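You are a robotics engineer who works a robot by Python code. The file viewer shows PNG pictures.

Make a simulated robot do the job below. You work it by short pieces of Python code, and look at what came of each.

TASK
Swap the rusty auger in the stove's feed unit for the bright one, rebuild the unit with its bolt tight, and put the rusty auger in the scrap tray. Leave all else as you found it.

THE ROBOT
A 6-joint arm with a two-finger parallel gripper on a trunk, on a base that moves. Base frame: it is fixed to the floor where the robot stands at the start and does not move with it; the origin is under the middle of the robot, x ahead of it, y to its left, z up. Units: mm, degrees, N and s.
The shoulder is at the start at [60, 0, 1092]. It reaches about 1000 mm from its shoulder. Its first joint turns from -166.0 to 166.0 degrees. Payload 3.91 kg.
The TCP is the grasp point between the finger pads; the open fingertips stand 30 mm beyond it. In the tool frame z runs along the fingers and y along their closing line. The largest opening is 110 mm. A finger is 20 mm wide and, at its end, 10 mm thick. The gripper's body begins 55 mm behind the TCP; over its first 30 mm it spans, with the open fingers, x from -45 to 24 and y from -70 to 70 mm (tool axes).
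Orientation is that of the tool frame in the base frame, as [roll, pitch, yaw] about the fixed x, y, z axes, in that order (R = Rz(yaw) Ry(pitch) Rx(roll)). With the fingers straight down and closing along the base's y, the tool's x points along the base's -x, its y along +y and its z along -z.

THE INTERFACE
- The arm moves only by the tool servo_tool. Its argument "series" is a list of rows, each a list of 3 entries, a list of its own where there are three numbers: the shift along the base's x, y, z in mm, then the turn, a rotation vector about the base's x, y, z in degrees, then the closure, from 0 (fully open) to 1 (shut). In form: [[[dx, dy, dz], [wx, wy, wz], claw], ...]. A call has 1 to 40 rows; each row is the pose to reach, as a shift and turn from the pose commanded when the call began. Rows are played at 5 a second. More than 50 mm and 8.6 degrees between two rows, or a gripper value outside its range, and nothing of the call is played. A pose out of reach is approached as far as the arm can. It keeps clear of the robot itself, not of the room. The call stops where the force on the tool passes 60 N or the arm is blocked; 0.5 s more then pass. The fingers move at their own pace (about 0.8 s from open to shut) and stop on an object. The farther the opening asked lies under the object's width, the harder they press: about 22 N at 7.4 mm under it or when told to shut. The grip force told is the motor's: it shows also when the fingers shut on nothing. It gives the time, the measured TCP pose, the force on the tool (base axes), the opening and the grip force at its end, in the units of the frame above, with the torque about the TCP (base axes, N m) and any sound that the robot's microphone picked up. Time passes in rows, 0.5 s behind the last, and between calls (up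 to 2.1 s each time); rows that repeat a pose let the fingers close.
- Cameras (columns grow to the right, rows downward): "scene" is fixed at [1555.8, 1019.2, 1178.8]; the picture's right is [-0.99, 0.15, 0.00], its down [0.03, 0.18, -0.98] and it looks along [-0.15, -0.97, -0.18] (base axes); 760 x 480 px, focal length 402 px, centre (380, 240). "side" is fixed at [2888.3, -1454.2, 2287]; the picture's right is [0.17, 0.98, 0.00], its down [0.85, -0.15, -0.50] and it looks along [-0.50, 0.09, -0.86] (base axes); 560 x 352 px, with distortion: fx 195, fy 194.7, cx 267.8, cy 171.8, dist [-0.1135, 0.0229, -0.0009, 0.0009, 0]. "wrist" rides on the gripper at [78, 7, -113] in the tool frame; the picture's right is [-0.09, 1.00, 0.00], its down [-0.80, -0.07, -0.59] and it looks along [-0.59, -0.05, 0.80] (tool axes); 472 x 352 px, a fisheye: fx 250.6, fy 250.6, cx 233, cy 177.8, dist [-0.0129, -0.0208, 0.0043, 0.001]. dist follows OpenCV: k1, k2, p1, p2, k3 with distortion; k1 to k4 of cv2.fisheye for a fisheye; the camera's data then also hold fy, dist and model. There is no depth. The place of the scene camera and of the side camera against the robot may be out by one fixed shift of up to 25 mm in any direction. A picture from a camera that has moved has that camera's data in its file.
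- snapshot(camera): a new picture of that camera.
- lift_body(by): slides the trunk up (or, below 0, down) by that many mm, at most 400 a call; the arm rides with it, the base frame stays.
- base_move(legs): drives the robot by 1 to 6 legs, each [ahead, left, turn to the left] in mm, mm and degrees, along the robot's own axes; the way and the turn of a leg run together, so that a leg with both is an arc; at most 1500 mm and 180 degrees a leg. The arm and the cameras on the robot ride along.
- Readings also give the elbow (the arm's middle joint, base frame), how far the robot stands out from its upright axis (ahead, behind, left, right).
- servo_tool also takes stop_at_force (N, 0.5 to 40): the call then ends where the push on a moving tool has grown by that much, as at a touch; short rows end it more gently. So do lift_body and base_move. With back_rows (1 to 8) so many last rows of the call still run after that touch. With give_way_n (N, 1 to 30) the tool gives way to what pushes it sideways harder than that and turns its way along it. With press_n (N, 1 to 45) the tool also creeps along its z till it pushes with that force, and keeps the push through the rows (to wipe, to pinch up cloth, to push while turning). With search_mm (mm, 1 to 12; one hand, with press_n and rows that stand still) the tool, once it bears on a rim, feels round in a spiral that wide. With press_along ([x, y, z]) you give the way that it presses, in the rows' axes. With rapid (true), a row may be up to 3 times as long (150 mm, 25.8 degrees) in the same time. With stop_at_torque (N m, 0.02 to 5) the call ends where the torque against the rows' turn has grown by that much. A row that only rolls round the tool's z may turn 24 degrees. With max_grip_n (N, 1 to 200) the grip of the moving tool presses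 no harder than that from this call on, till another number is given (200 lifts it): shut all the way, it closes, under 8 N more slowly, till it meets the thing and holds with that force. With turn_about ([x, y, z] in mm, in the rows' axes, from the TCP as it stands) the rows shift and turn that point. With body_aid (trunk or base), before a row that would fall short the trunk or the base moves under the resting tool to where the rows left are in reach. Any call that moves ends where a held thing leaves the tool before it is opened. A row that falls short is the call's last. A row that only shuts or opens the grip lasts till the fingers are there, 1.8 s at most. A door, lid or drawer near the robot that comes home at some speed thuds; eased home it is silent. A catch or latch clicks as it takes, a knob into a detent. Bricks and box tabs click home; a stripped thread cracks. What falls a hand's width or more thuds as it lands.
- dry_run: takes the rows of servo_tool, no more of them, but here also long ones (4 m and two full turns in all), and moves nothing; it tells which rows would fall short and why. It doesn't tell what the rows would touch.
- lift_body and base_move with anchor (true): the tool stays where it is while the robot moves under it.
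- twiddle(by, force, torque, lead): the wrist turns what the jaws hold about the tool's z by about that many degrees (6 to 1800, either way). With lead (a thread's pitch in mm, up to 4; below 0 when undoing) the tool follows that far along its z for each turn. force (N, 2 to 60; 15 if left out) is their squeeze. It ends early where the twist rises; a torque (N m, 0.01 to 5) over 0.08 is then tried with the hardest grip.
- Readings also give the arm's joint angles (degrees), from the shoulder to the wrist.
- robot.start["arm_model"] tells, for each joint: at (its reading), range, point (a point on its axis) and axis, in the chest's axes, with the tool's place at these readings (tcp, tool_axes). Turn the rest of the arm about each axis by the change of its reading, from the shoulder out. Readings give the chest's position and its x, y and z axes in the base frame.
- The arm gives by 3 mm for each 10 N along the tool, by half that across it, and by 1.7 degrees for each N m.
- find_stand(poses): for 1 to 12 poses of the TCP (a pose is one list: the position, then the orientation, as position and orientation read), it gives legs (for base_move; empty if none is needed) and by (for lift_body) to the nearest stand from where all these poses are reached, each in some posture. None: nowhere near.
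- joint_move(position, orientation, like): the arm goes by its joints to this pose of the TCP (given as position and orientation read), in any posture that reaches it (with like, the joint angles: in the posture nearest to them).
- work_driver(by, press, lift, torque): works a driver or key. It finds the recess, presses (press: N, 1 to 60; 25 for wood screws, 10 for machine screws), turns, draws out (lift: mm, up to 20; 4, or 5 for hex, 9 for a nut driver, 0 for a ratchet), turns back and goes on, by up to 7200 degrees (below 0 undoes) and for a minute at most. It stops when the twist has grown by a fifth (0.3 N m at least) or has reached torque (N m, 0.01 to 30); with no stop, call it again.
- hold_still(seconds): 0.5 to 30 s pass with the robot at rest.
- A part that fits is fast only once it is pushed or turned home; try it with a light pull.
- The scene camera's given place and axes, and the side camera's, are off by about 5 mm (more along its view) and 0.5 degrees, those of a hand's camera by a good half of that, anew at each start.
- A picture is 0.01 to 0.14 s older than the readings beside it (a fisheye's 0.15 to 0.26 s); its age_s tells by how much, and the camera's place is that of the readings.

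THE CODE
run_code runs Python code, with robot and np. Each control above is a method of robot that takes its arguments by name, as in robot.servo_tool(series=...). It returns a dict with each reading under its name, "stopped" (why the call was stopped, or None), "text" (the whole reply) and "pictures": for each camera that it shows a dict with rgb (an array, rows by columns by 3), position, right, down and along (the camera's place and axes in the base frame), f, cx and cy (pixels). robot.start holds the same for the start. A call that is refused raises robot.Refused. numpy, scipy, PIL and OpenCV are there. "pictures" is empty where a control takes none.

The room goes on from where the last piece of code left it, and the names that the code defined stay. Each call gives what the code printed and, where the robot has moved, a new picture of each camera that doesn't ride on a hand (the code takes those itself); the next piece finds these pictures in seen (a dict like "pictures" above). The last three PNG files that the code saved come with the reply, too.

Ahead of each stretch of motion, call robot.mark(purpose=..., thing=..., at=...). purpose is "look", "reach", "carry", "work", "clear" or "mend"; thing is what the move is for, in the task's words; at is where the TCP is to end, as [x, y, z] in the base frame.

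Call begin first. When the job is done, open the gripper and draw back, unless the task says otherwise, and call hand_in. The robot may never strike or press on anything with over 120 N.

Request:
begin()

```text
The code runs in /workdir/runs/start0.
time_s: 0.0
position: [447.1, -223.7, 1142.2]
orientation: [-180.0, 0.1, 180.0]
ft_force: [0.1, 0.1, 0.6]
moment: [0.05, 0.01, -0.03]
grip_width: 110.4
gripper_force: 0.1
joint angles: [19.7, 23.0, 0.0, 86.3, -0.6, 70.8, -19.6]
elbow: [177.3, -39.8, 1505.6]
trunk travel left (down, up): [-507.0, 33.0]
robot x, y, heading: [0.5, -0.9, 0.0]
stands out: [517.0, 282.0, 280.0, 294.0]
chest position: [-9.3, -10.2, 1095.6]
chest axes: [[1.0, 0.0, 0.008], [0.0, 1.0, 0.0091], [-0.008, -0.0091, 0.9999]]
at 0 s; pictures: scene, side
```

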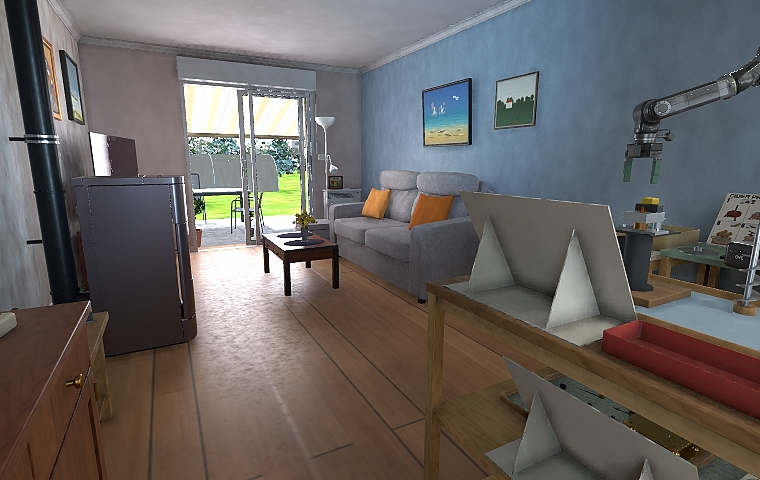

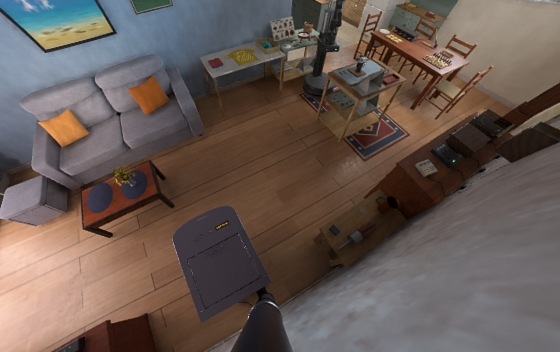

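```python
from PIL import Image
import cv2
print({k:(v if k not in ('pictures','text') else None) for k,v in robot.start.items()})
def save(p,name,crop=None,s=2):
    im=Image.fromarray(p['rgb'] if isinstance(p,dict) else p)
    if crop: im=im.crop(crop)
    im=im.resize((int(im.width*s),int(im.height*s)),Image.LANCZOS); im.save(name)
w=robot.snapshot(camera='wrist'); print(w['text'])
W0=w['pictures']['wrist']
print({k:v for k,v in W0.items() if k!='rgb'})
save(W0,'w.png',s=2.5)
S=robot.start['pictures']
save(S['scene'],'a.png',(500,80,760,440),4)
save(S['side'],'b.png',(280,0,440,170),6)
```

```text
{'stopped': None, 'text': None, 'time_s': 0.0, 'position': [447.1, -223.7, 1142.2], 'orientation': [-180.0, 0.1, 180.0], 'ft_force': [0.1, 0.1, 0.6], 'moment': [0.05, 0.01, -0.03], 'grip_width': 110.4, 'gripper_force': 0.1, 'joint angles': [19.7, 23.0, 0.0, 86.3, -0.6, 70.8, -19.6], 'elbow': [177.3, -39.8, 1505.6], 'trunk travel left (down, up)': [-507.0, 33.0], 'robot x, y, heading': [0.5, -0.9, 0.0], 'stands out': [517.0, 282.0, 280.0, 294.0], 'chest position': [-9.3, -10.2, 1095.6], 'chest axes': [[1.0, 0.0, 0.008], [0.0, 1.0, 0.0091], [-0.008, -0.0091, 0.9999]], 'pictures': None, 'arm_model': {'at': [19.75, 23.04, 0.0, 86.3, -0.61, 70.84, -19.56], 'range': [[-164.0, 164.0], [-84.0, 118.0], [0.0, 0.0], [2.0, 152.0], [-164.0, 164.0], [-115.0, 115.0], [-172.0, 172.0]], 'point': [[67.3, 8.3, -184.2], [68.7, 9.9, -4.2], [117.2, -6.1, 114.3], [187.1, -27.6, 410.5], [273.2, -59.5, 324.8], [468.2, -199.6, 244.1], [467.2, -200.9, 174.1]], 'axis': [[-0.008, -0.0091, -0.9999], [0.3378, 0.9412, -0.0113], [0.0, 0.0, 0.0], [0.3378, 0.9412, -0.0113], [0.8854, -0.3218, -0.3353], [0.3343, 0.9422, -0.0214], [-0.0143, -0.0176, -0.9997]], 'slides': [False, False, False, False, False, False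, False], 'tcp': [465.2, -203.3, 39.1], 'tool_axes': [[-0.9999, -0.0002, 0.0143], [-0.0005, 0.9998, -0.0176], [-0.0143, -0.0176, -0.9997]]}}
taken
{'position': array([ 369.4, -215.7, 1255.4]), 'right': array([0.0889, 0.996 , 0.0016]), 'down': array([ 0.8007, -0.0725,  0.5947]), 'along': array([ 0.5924, -0.0516, -0.804 ]), 'f': 250.6, 'cx': 233.0, 'cy': 177.8, 'fy': 250.6, 'dist': array([-0.0129, -0.0208,  0.0043,  0.001 ]), 'model': 'fisheye', 'age_s': 0.195}
at 0 s; pictures: w.png, a.png, b.png
```

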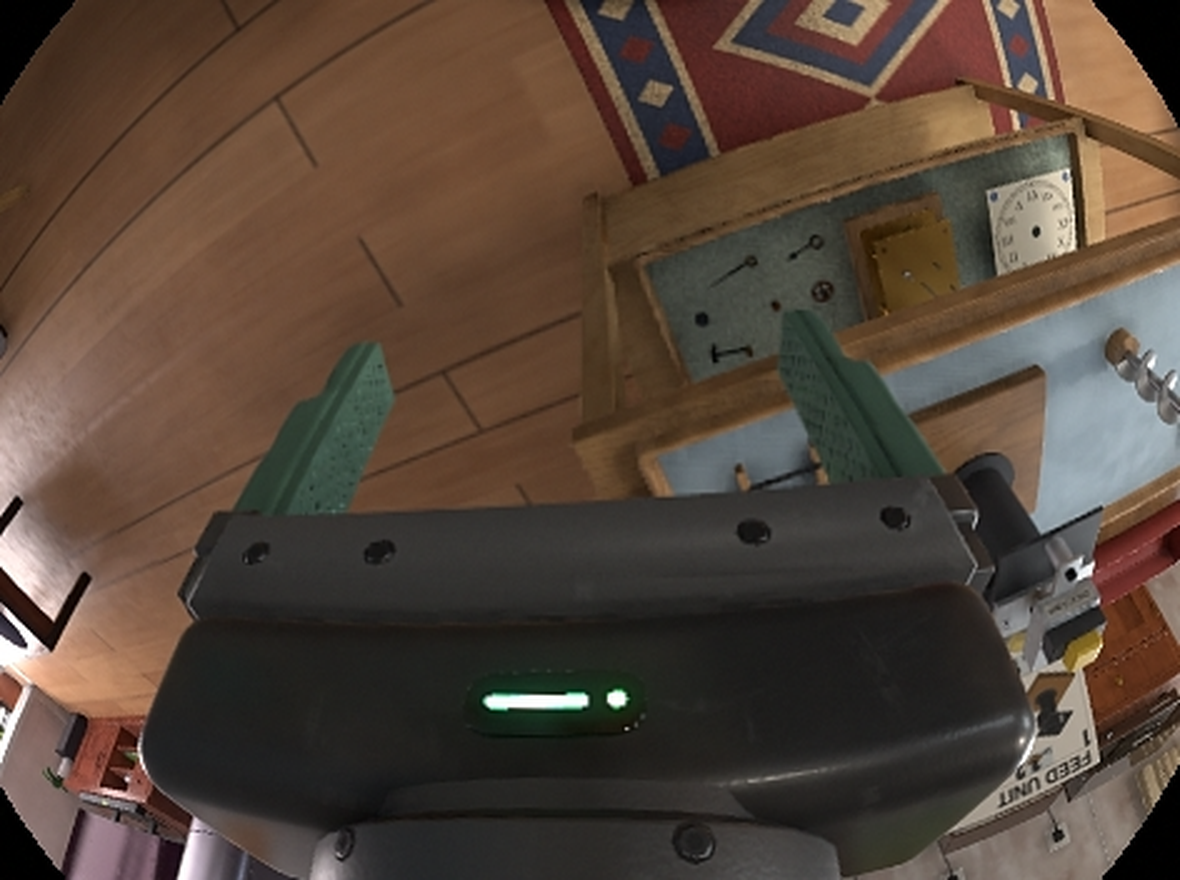

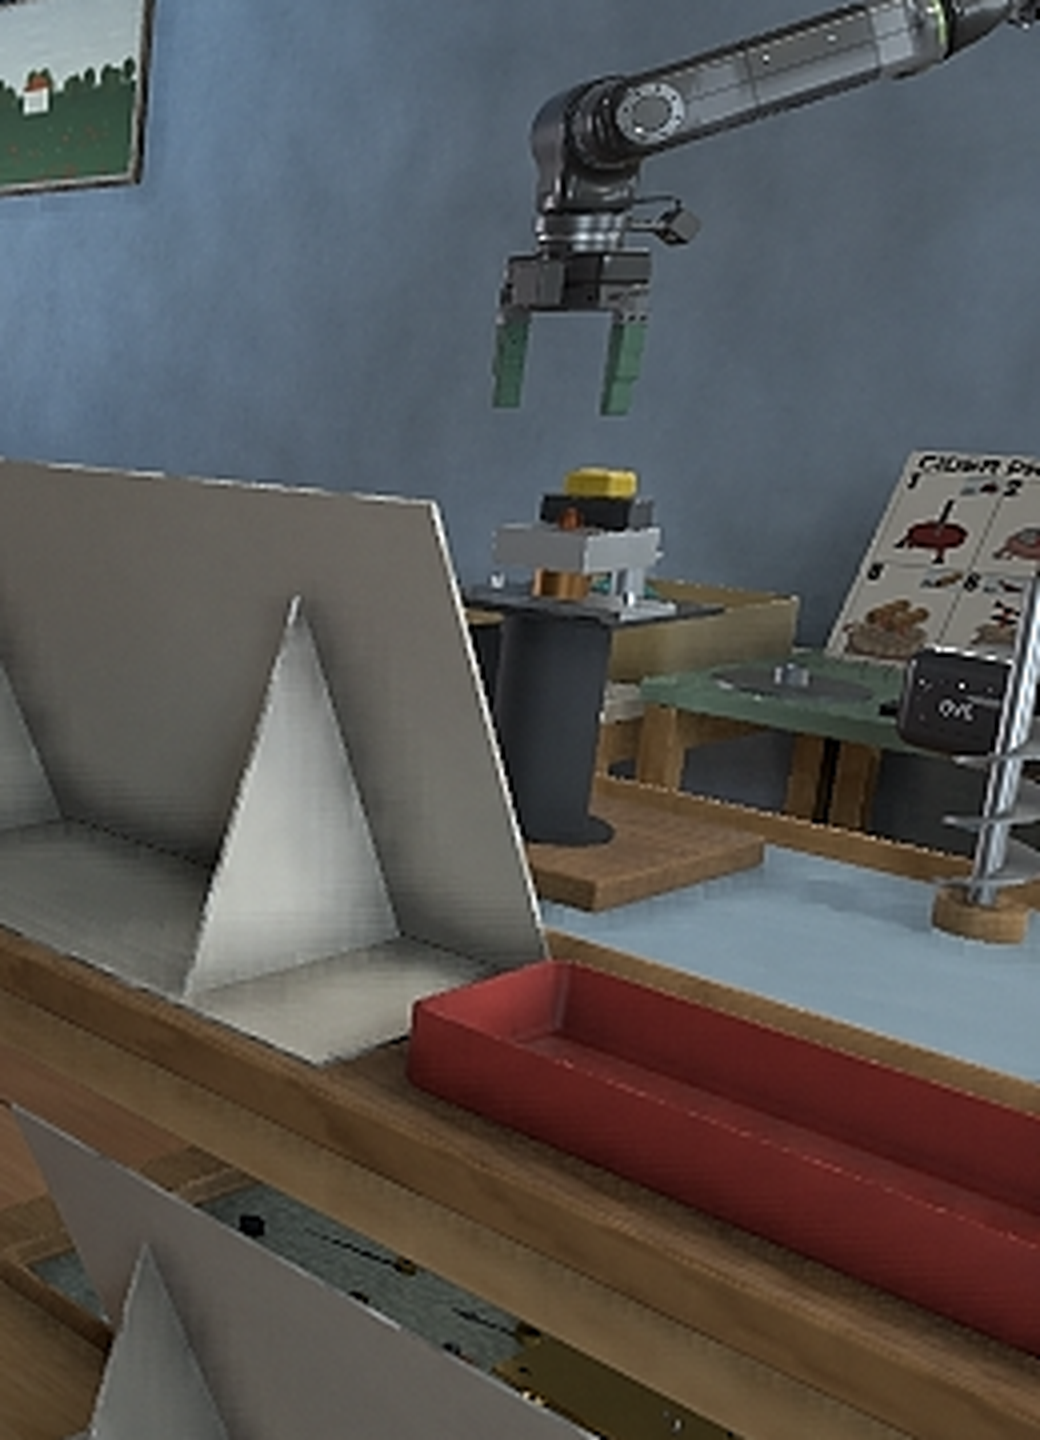

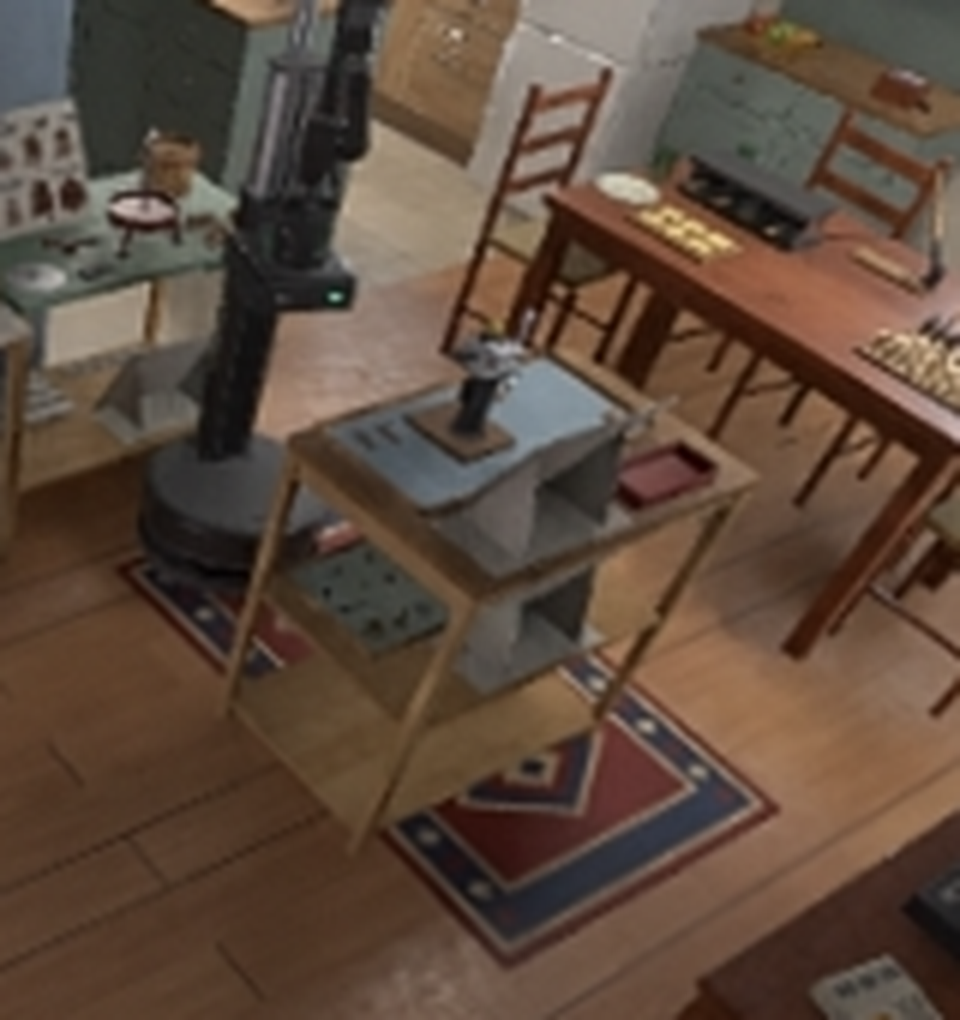

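```python
from scipy.spatial.transform import Rotation as Rot
from scipy.optimize import least_squares
np.set_printoptions(precision=2,suppress=True,linewidth=150)
def KD(p):
    return np.array([[p['f'],0,p['cx']],[0,p.get('fy',p['f']),p['cy']],[0,0,1.]]), np.array(p.get('dist',[0,0,0,0,0]),float)
def CR(p): return np.array([p['right'],p['down'],p['along']],float).T
def ray(p,uv):
    K,D=KD(p); a=np.array([[uv]],float)
    if p.get('model')=='fisheye':
        x=(uv[0]-K[0,2])/K[0,0]; y=(uv[1]-K[1,2])/K[1,1]; td=np.hypot(x,y); t=td
        for i in range(30): t=td/(1+D[0]*t**2+D[1]*t**4+D[2]*t**6+D[3]*t**8)
        d=np.array([x/td*np.sin(t),y/td*np.sin(t),np.cos(t)])
    else:
        q=cv2.undistortPoints(a,K,D)[0,0]; d=np.array([q[0],q[1],1.])
    d=CR(p)@d; return np.array(p['position'],float), d/np.linalg.norm(d)
def proj(p,X):
    X=np.atleast_2d(np.array(X,float)); K,D=KD(p); c=(X-np.array(p['position']))@CR(p)
    if p.get('model')=='fisheye':
        r=np.hypot(c[:,0],c[:,1])+1e-12; t=np.arctan2(r,c[:,2]); td=t*(1+D[0]*t**2+D[1]*t**4+D[2]*t**6+D[3]*t**8)
        return np.stack([K[0,0]*td*c[:,0]/r+K[0,2],K[1,1]*td*c[:,1]/r+K[1,2]],1)
    return cv2.projectPoints(c,np.zeros(3),np.zeros(3),K,D)[0][:,0]
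def tri(*obs):
    A=np.zeros((3,3));b=np.zeros(3);rs=[ray(p,uv) for p,uv in obs]
    for o,d in rs:
        M=np.eye(3)-np.outer(d,d);A+=M;b+=M@o
    X=np.linalg.solve(A,b); return X,np.array([np.linalg.norm(np.cross(X-o,d)) for o,d in rs])
def onz(p,uv,z):
    o,d=ray(p,uv); return o+d*(z-o[2])/d[2]
sc=S['scene'];sd=S['side']
A=lambda u,v:(500+u/4-.375,80+v/4-.375); B=lambda u,v:(280+u/6-.42,v/6-.42); Wp=lambda u,v:(u/2.5-.3,v/2.5-.3)
print('auger foot',tri((sc,A(980,905)),(W0,Wp(1124,350))))
print('board corner',tri((sc,A(765,840)),(W0,Wp(1043,372))))
print('yellow',tri((sc,A(600,478)),(W0,Wp(1085,655))))
print('table corner',tri((sd,B(290,440)),(W0,Wp(575,440))))
print('table corner far',tri((sd,B(475,598)),(sc,(427,284))))
for uv in [(290,440),(475,598),(762,478),(560,345)]: print(onz(sd,B(*uv),830))
save(W0['rgb'][::-1,::-1].copy(),'w.png',(0,0,240,240),5)
```

```text
auger foot (array([593.21, 277.35, 864.49]), array([5.01, 5.01]))
board corner (array([615.14, 162.79, 867.55]), array([5.84, 5.84]))
yellow (array([ 710.58,  104.93, 1093.2 ]), array([7.68, 7.68]))
table corner (array([ 688.49, -254.37,  811.06]), array([3.86, 3.86]))
table corner far (array([1255.66,  -85.32,  829.7 ]), array([9.81, 9.81]))
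[ 716.42 -273.84  830.  ]
[1270.63  -91.92  830.  ]
[956.93 781.57 830.  ]
[390.23 562.34 830.  ]
at 0 s; pictures: w.png
```

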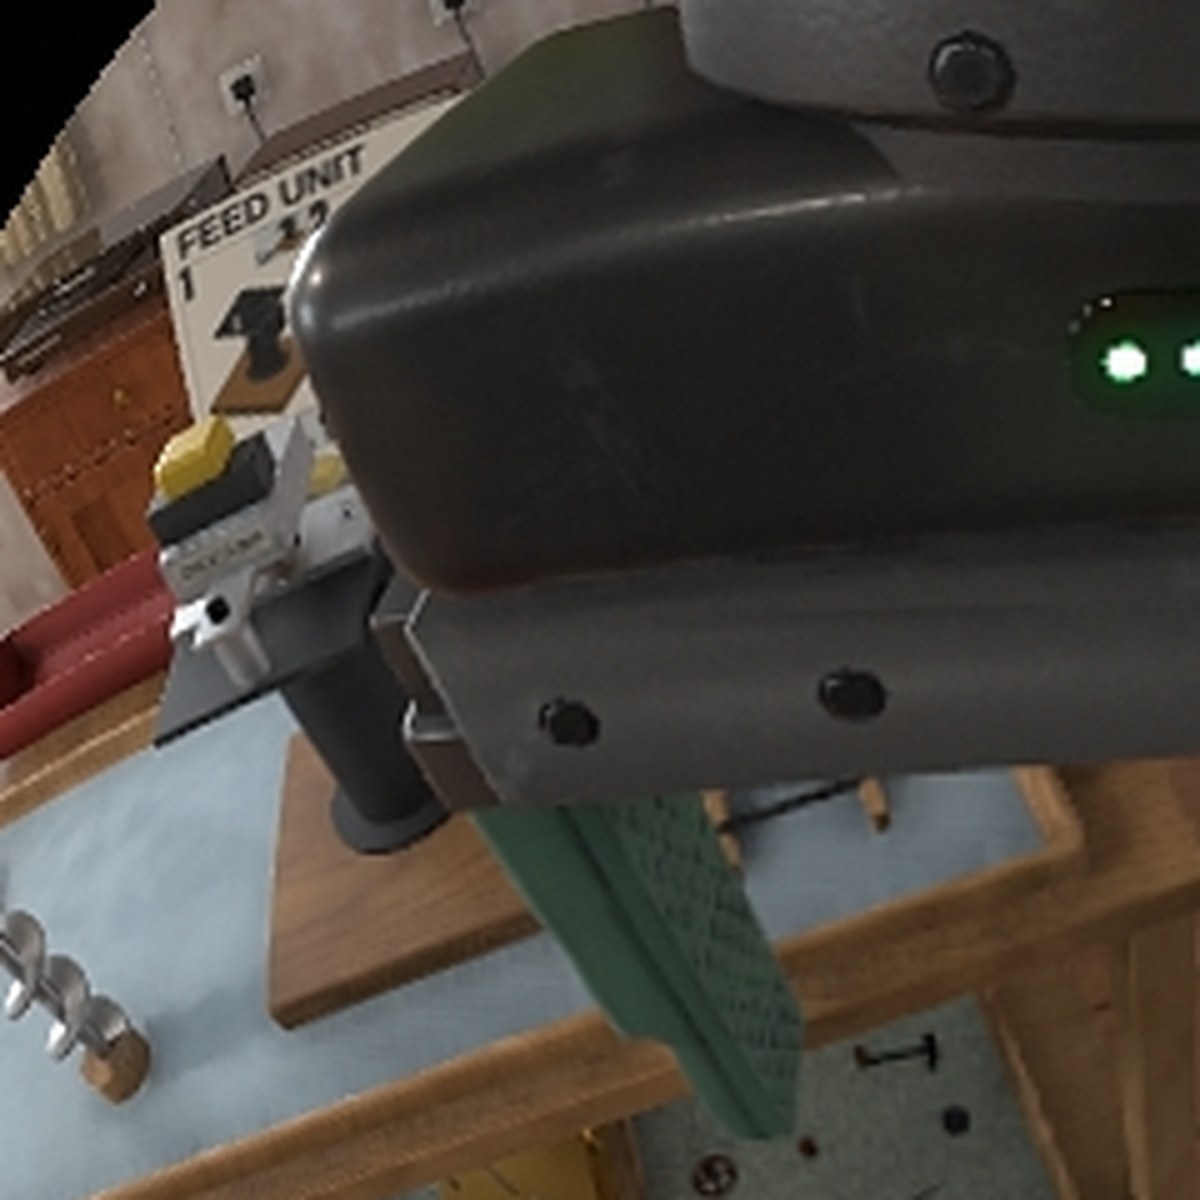

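```python
last=dict(robot.start)
def Rof(r): return Rot.from_euler('xyz',r['orientation'],degrees=True)
def Pof(r): return np.array(r['position'],float)
RD=Rot.from_matrix(np.diag([-1.,1,-1]))
def ori(yaw,tilt=0,roll=0):
    return Rot.from_euler('z',yaw,degrees=True)*Rot.from_euler('y',-tilt,degrees=True)*RD*Rot.from_euler('z',roll,degrees=True)
cmd={'p':Pof(last),'R':Rof(last),'c':0.}
def show(r):
    print({k:r.get(k) for k in ['stopped','position','orientation','ft_force','moment','grip_width','gripper_force','joint angles']})
    for l in r['text'].split('\n'):
        if l.split(':')[0] not in ('time_s','position','orientation','ft_force','moment','grip_width','gripper_force','joint angles','elbow','trunk travel left (down, up)','robot x, y, heading','stands out','chest position','chest axes'): print('  >',l)
def plan(wps,v=35,w=7,ease=True):
    # wps: list of (p,R,c) ; None keeps the last
    P=[cmd['p']];Rs=[cmd['R']];C=[cmd['c']]
    for p,R,c in wps:
        P.append(P[-1] if p is None else np.array(p,float));Rs.append(Rs[-1] if R is None else R);C.append(C[-1] if c is None else c)
    L=[max(np.linalg.norm(P[i+1]-P[i])/v,np.degrees((Rs[i+1]*Rs[i].inv()).magnitude())/w,abs(C[i+1]-C[i])*3,1e-3) for i in range(len(wps))]
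    T=np.r_[0,np.cumsum(L)]
    n=int(np.ceil(T[-1]))
    if ease and n>=2:
        n+=2; sp=np.ones(n); sp[0]=sp[-1]=.33; sp[1]=sp[-2]=.67
    else: sp=np.ones(n)
    s=np.cumsum(sp)/sp.sum()*T[-1]; rows=[]
    for t in s:
        i=min(np.searchsorted(T,t-1e-9)-1,len(wps)-1); f=min(1,(t-T[i])/L[i])
        p=P[i]+f*(P[i+1]-P[i]); R=Rot.from_rotvec((Rs[i+1]*Rs[i].inv()).as_rotvec()*f)*Rs[i]
        rows.append([[float(x) for x in p-cmd['p']],[float(x) for x in (R*cmd['R'].inv()).as_rotvec(degrees=True)],float(np.clip(C[i]+f*(C[i+1]-C[i]),0,1))])
    return rows,P[-1],Rs[-1],C[-1]
def sync(r,c=None):
    global last
    last=r; cmd['p']=Pof(r); cmd['R']=Rof(r)
    if c is not None: cmd['c']=c
def go(wps,v=35,w=7,hold=0,ease=True,quiet=False,**kw):
    global last
    rows,p,R,c=plan(wps,v,w,ease); rows+= [rows[-1]]*hold
    r=robot.servo_tool(series=rows,**kw); last=r
    if r['stopped'] or any(k in kw for k in ('press_n','give_way_n')): sync(r,c)
    else: cmd.update(p=p,R=R,c=c)
    if not quiet: show(r)
    return r
def dry(wps,v=100,w=15):
    print(robot.dry_run(series=plan(wps,v,w,False)[0])['text'])
WS=[W0]
def snap(name='w.png',s=3,flip=True):
    p=robot.snapshot(camera='wrist')['pictures']['wrist']; p['tp']=Pof(last);p['tR']=Rof(last); WS.append(p)
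    save(p['rgb'][::-1,::-1].copy() if flip else p['rgb'],name,s=s); print('W',len(WS)-1); return p
wp=[([597,50,1175],ori(22,42),0)]
dry(wp)
robot.mark(purpose='look',thing='feed unit and its instruction card',at=[597,50,1175])
r=go(wp); print(r['pictures'].keys())
W1=snap()
```

```text
every row is in reach
{'stopped': None, 'position': [597.6, 52.5, 1172.6], 'orientation': [-180.0, 41.8, -158.0], 'ft_force': [0.9, 0.6, 0.0], 'moment': [0.02, 0.04, 0.02], 'grip_width': 110.4, 'gripper_force': 0.1, 'joint angles': [-10.2, 20.7, 0.0, 90.5, 15.8, 29.0, -23.0]}
  > joints allow a turn about the tool's z of: [190.0, -140.0]
dict_keys([])
W 1
at 3 s; pictures: scene, side, w.png
```

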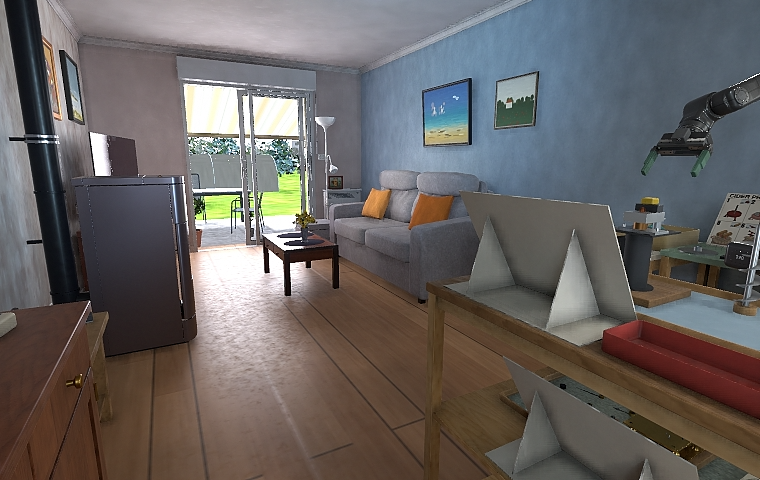

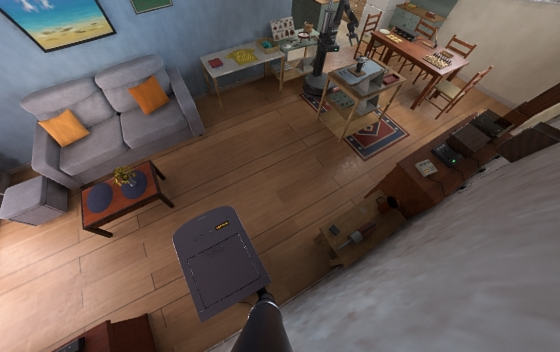

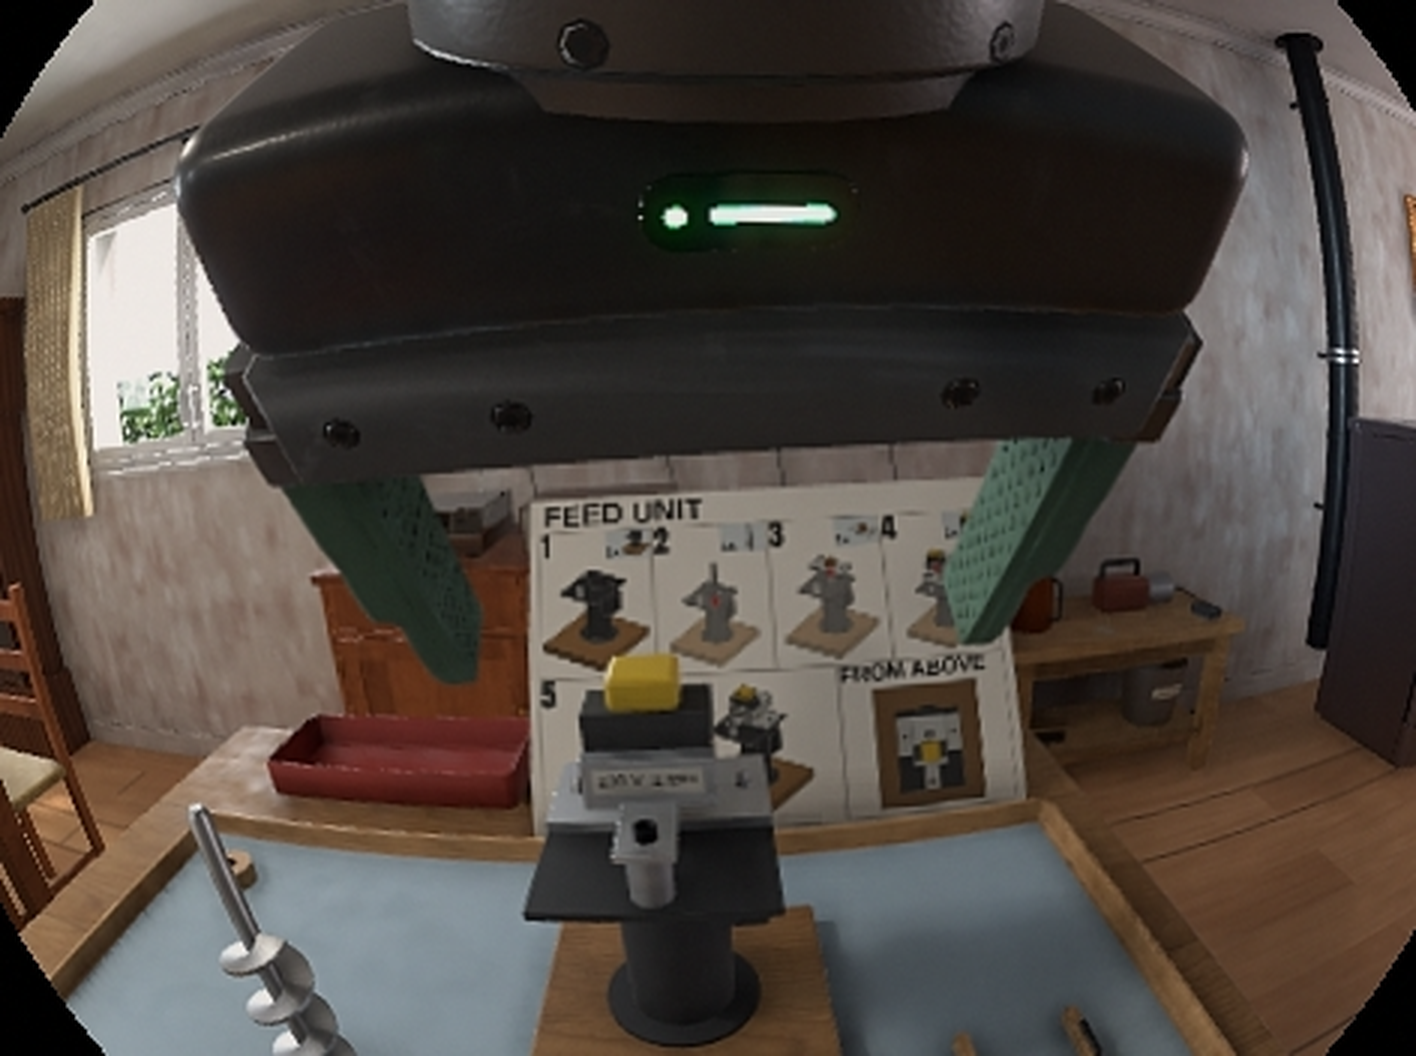

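```python
def virt(p,target,fov=30,n=1000,up=(0,0,1),name=None):
    # pinhole view from the same place, looking at target
    o=np.array(p['position'],float); a=np.array(target,float)-o; a/=np.linalg.norm(a)
    rt=np.cross(a,up); rt/=np.linalg.norm(rt); dn=np.cross(a,rt); f=n/2/np.tan(np.radians(fov/2))
    u,v=np.meshgrid(np.arange(n),np.arange(n)); d=a+((u-n/2)/f)[...,None]*rt+((v-n/2)/f)[...,None]*dn
    m=proj(p,o+d.reshape(-1,3)*500).reshape(n,n,2).astype(np.float32)
    im=cv2.remap(p['rgb'],m[...,0],m[...,1],cv2.INTER_LANCZOS4)
    q=dict(rgb=im,position=o,right=rt,down=dn,along=a,f=f,cx=n/2,cy=n/2)
    if name: Image.fromarray((255*(im/255.)**0.75).astype(np.uint8)).save(name)
    return q
V1=virt(W1,[715,110,1030],45,name='a.png')
V1c=virt(W1,[1050,120,980],48,n=1200,name='b.png')
Vs=virt(seen['scene'],[725,115,1040],13,name='c.png')
```

```text
at 3 s; pictures: a.png, b.png, c.png
```

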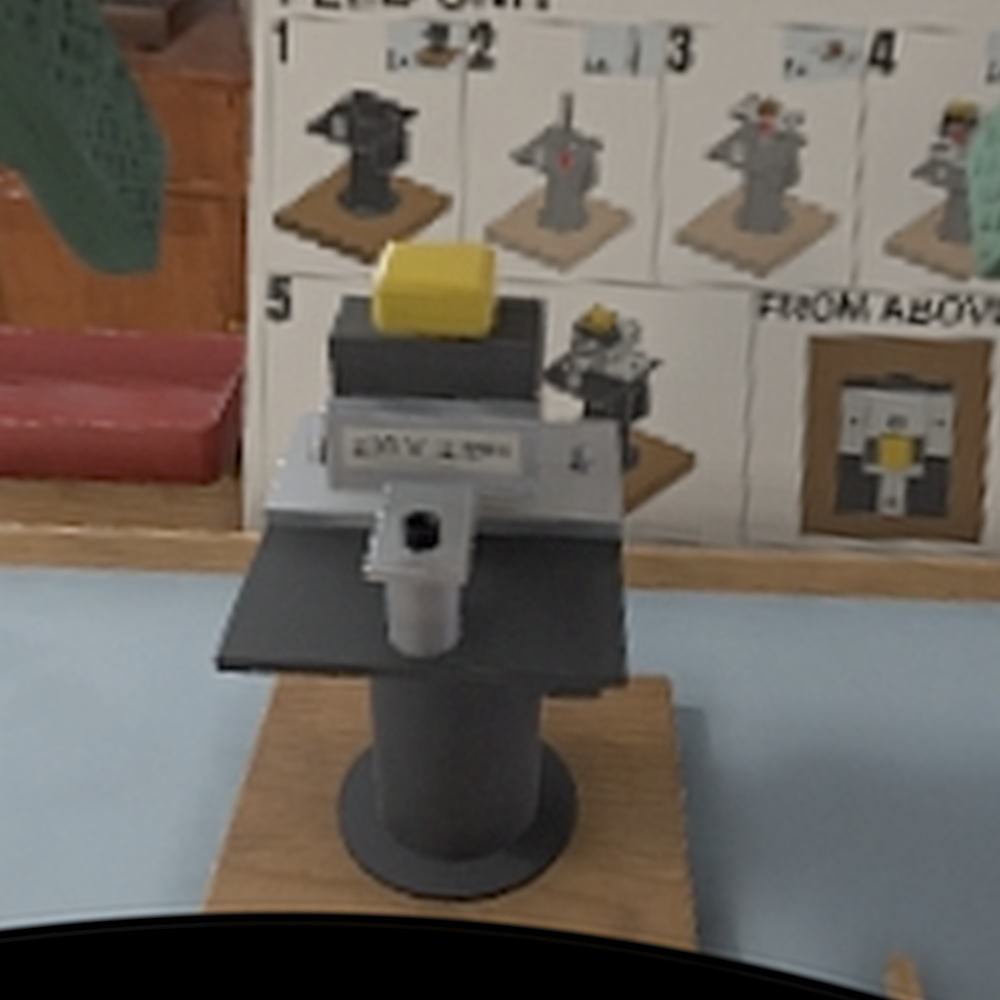

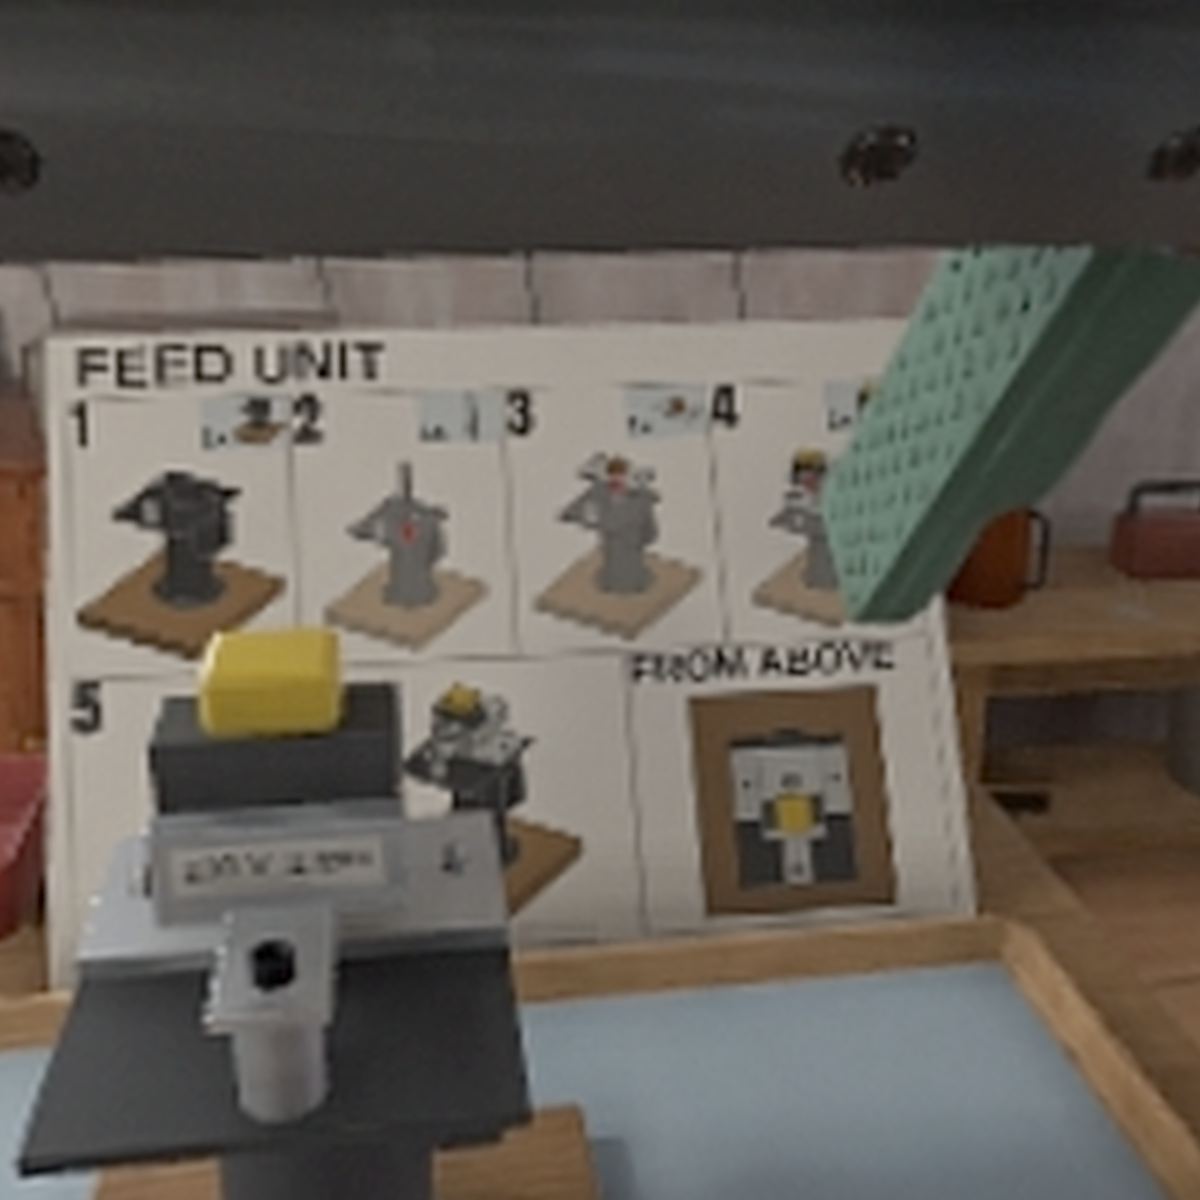

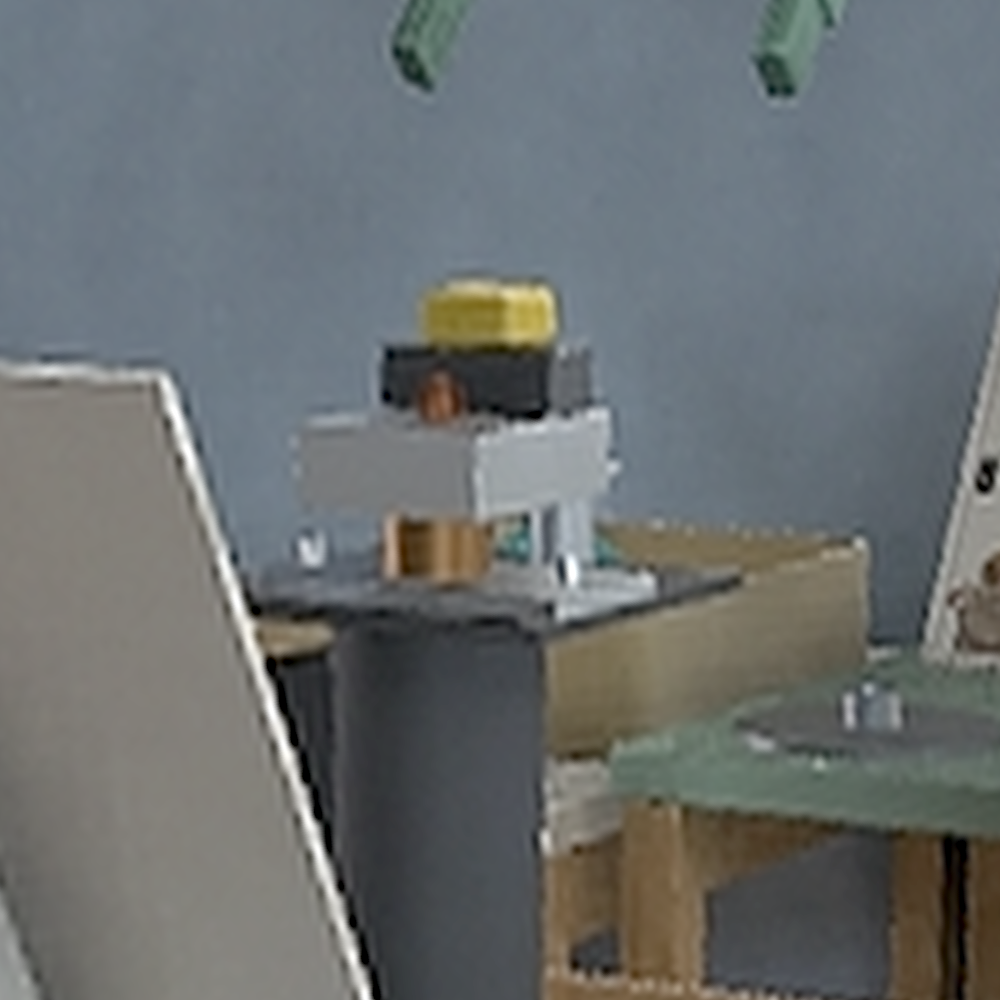

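```python
F=lambda u,v,s=3:(471-(u/s-.5+.5/s),351-(v/s-.5+.5/s))
print('bolt',tri((W1,F(646,831)),(W0,F(218,608,5))))
print('plate corner L',tri((V1,(218,663)),(W0,F(157,742,5))))
print('yellow',tri((V1,(437,258)),(W0,F(186,438,5))), tri((V1,(437,258)),(Vs,(490,285))))
print('pinR',tri((V1,(579,455)),(W0,F(348,510,5))))
print('rest',tri((W1,F(1072,1015)),(W0,F(872,790,5))))
for z in (850,870):
  for uv in [(718,830),(860,785),(880,822),(735,862)]: print(z,onz(W0,F(*uv,5),z))
  for uv in [(1072,1015),(965,1040),(1085,1025),(238,858),(1040,822),(222,838)]: print(z,'W1',onz(W1,F(*uv),z))
virt(W0,[740,-100,860],35,name='a.png'); virt(seen['side'],[740,0,860],14,name='b.png'); Va=virt(W1,[600,280,1000],45,name='c.png')
```

```text
bolt (array([ 689.49,  120.97, 1031.72]), array([1.91, 1.91]))
plate corner L (array([662.99, 169.56, 993.69]), array([1.7, 1.7]))
yellow (array([ 732.43,  134.81, 1085.35]), array([1.52, 1.52])) (array([ 729.71,  126.11, 1095.86]), array([8.73, 8.73]))
pinR (array([ 778.97,  110.19, 1004.79]), array([2.51, 2.51]))
rest (array([786.42, -92.81, 806.06]), array([19.41, 19.41]))
850 [707.12 -38.39 850.  ]
850 [ 725.89 -101.78  850.  ]
850 [ 704.14 -112.28  850.  ]
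850 [688.72 -48.97 850.  ]
850 W1 [774.41 -85.03 850.  ]
850 W1 [753.43 -21.75 850.  ]
850 W1 [765.76 -92.8  850.  ]
850 W1 [738.6  546.39 850.  ]
850 W1 [984.16 -71.8  850.  ]
850 W1 [750.76 587.68 850.  ]
870 [690.46 -47.14 870.  ]
870 [ 708.3 -107.4  870. ]
870 [ 687.63 -117.39  870.  ]
870 [672.96 -57.19 870.  ]
870 W1 [757.33 -79.76 870.  ]
870 W1 [737.53 -20.03 870.  ]
870 W1 [749.17 -87.09 870.  ]
870 W1 [723.54 516.17 870.  ]
870 W1 [955.29 -67.27 870.  ]
870 W1 [735.02 555.14 870.  ]
at 3 s; pictures: a.png, b.png, c.png
```

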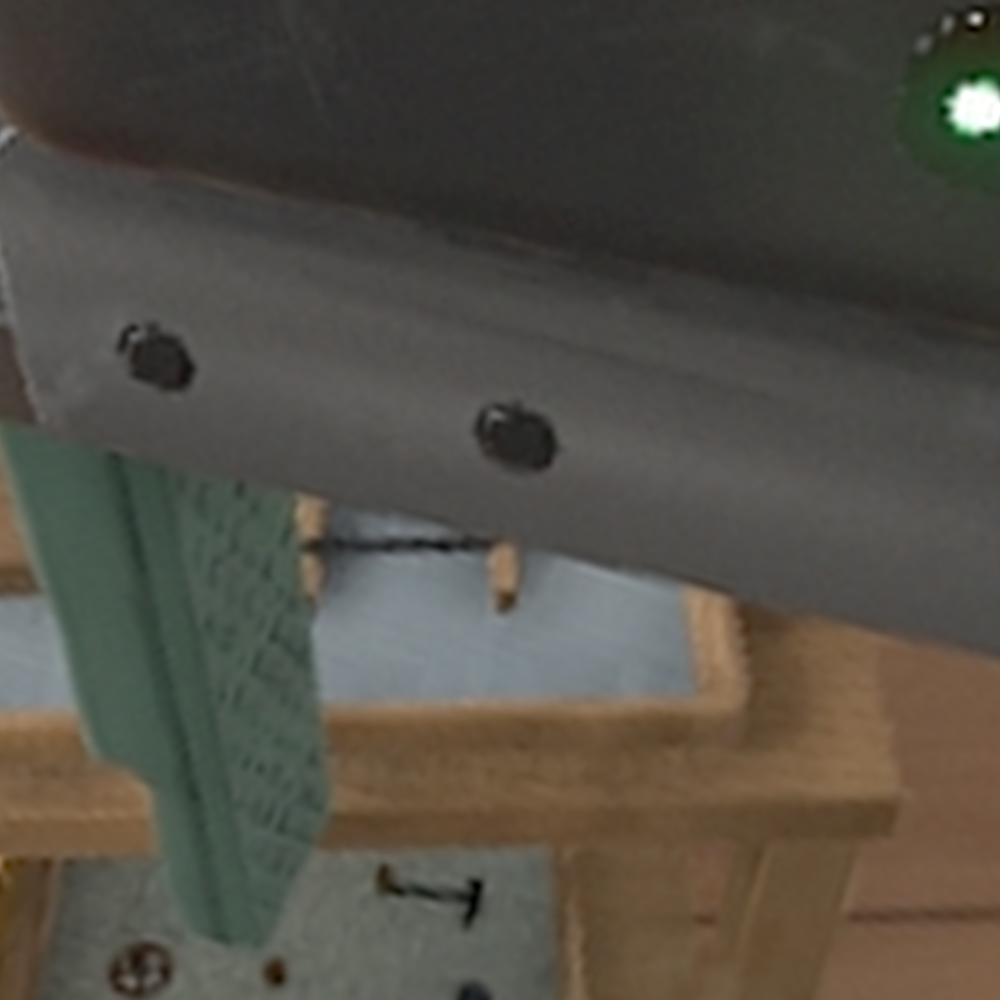

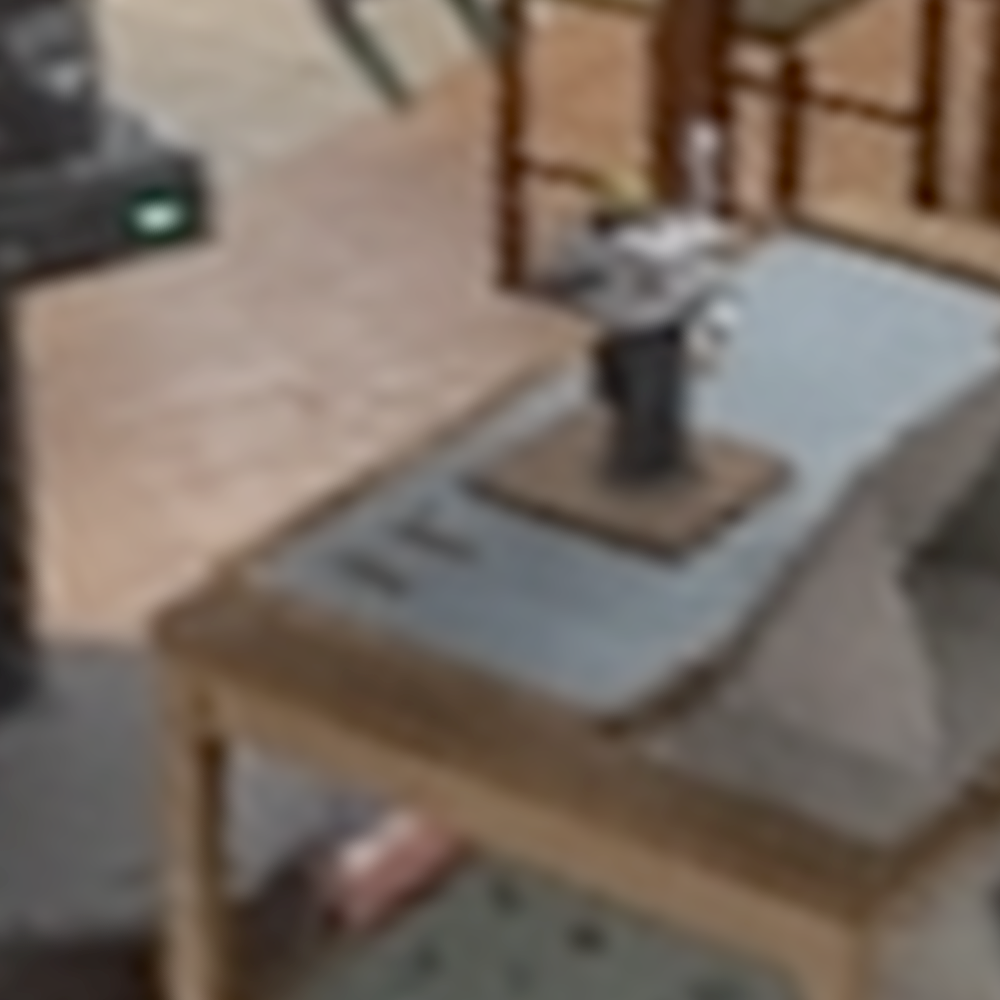

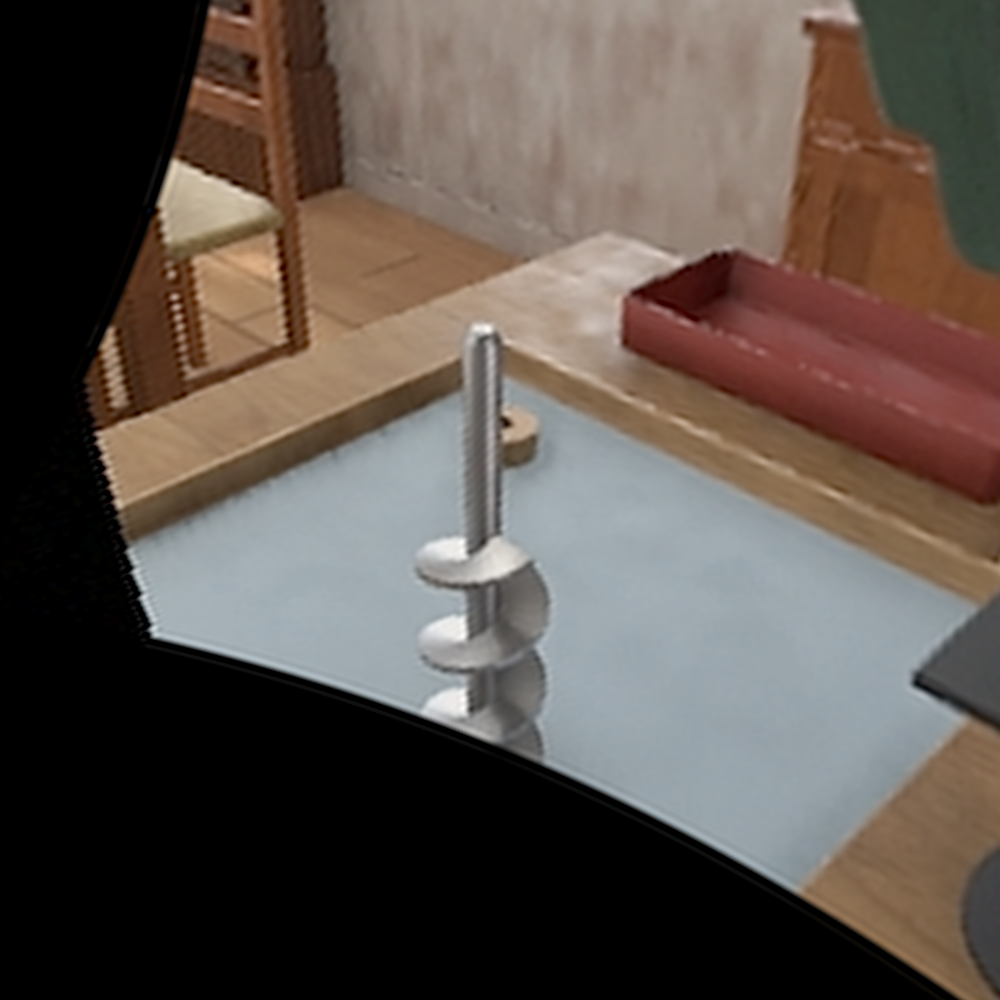

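```python
robot.mark(purpose='reach',thing='hex key',at=[725,-68,965])
r=go([([672,35,1085],ori(24,22),0)])
W2=snap('a.png')
r=go([([725,-68,965],ori(19,0),0.4)])
W3=snap('b.png')
```

```text
{'stopped': None, 'position': [673.9, 35.9, 1083.3], 'orientation': [179.9, 22.0, -156.2], 'ft_force': [-0.2, -0.9, -0.5], 'moment': [0.03, 0.04, 0.01], 'grip_width': 110.4, 'gripper_force': 0.2, 'joint angles': [-8.3, 39.8, 0.0, 72.1, 7.3, 47.5, -19.5]}
  > joints allow a turn about the tool's z of: [190.0, -150.0]
W 2
{'stopped': None, 'position': [727.5, -66.0, 963.0], 'orientation': [179.9, 0.1, -160.9], 'ft_force': [0.0, -0.5, -0.1], 'moment': [0.0, 0.01, -0.02], 'grip_width': 65.9, 'gripper_force': 0.0, 'joint angles': [-0.7, 62.1, 0.0, 49.1, -0.5, 69.1, -18.2]}
  > joints allow a turn about the tool's z of: [190.0, -150.0]
W 3
at 8 s; pictures: scene, side, a.png, b.png
```

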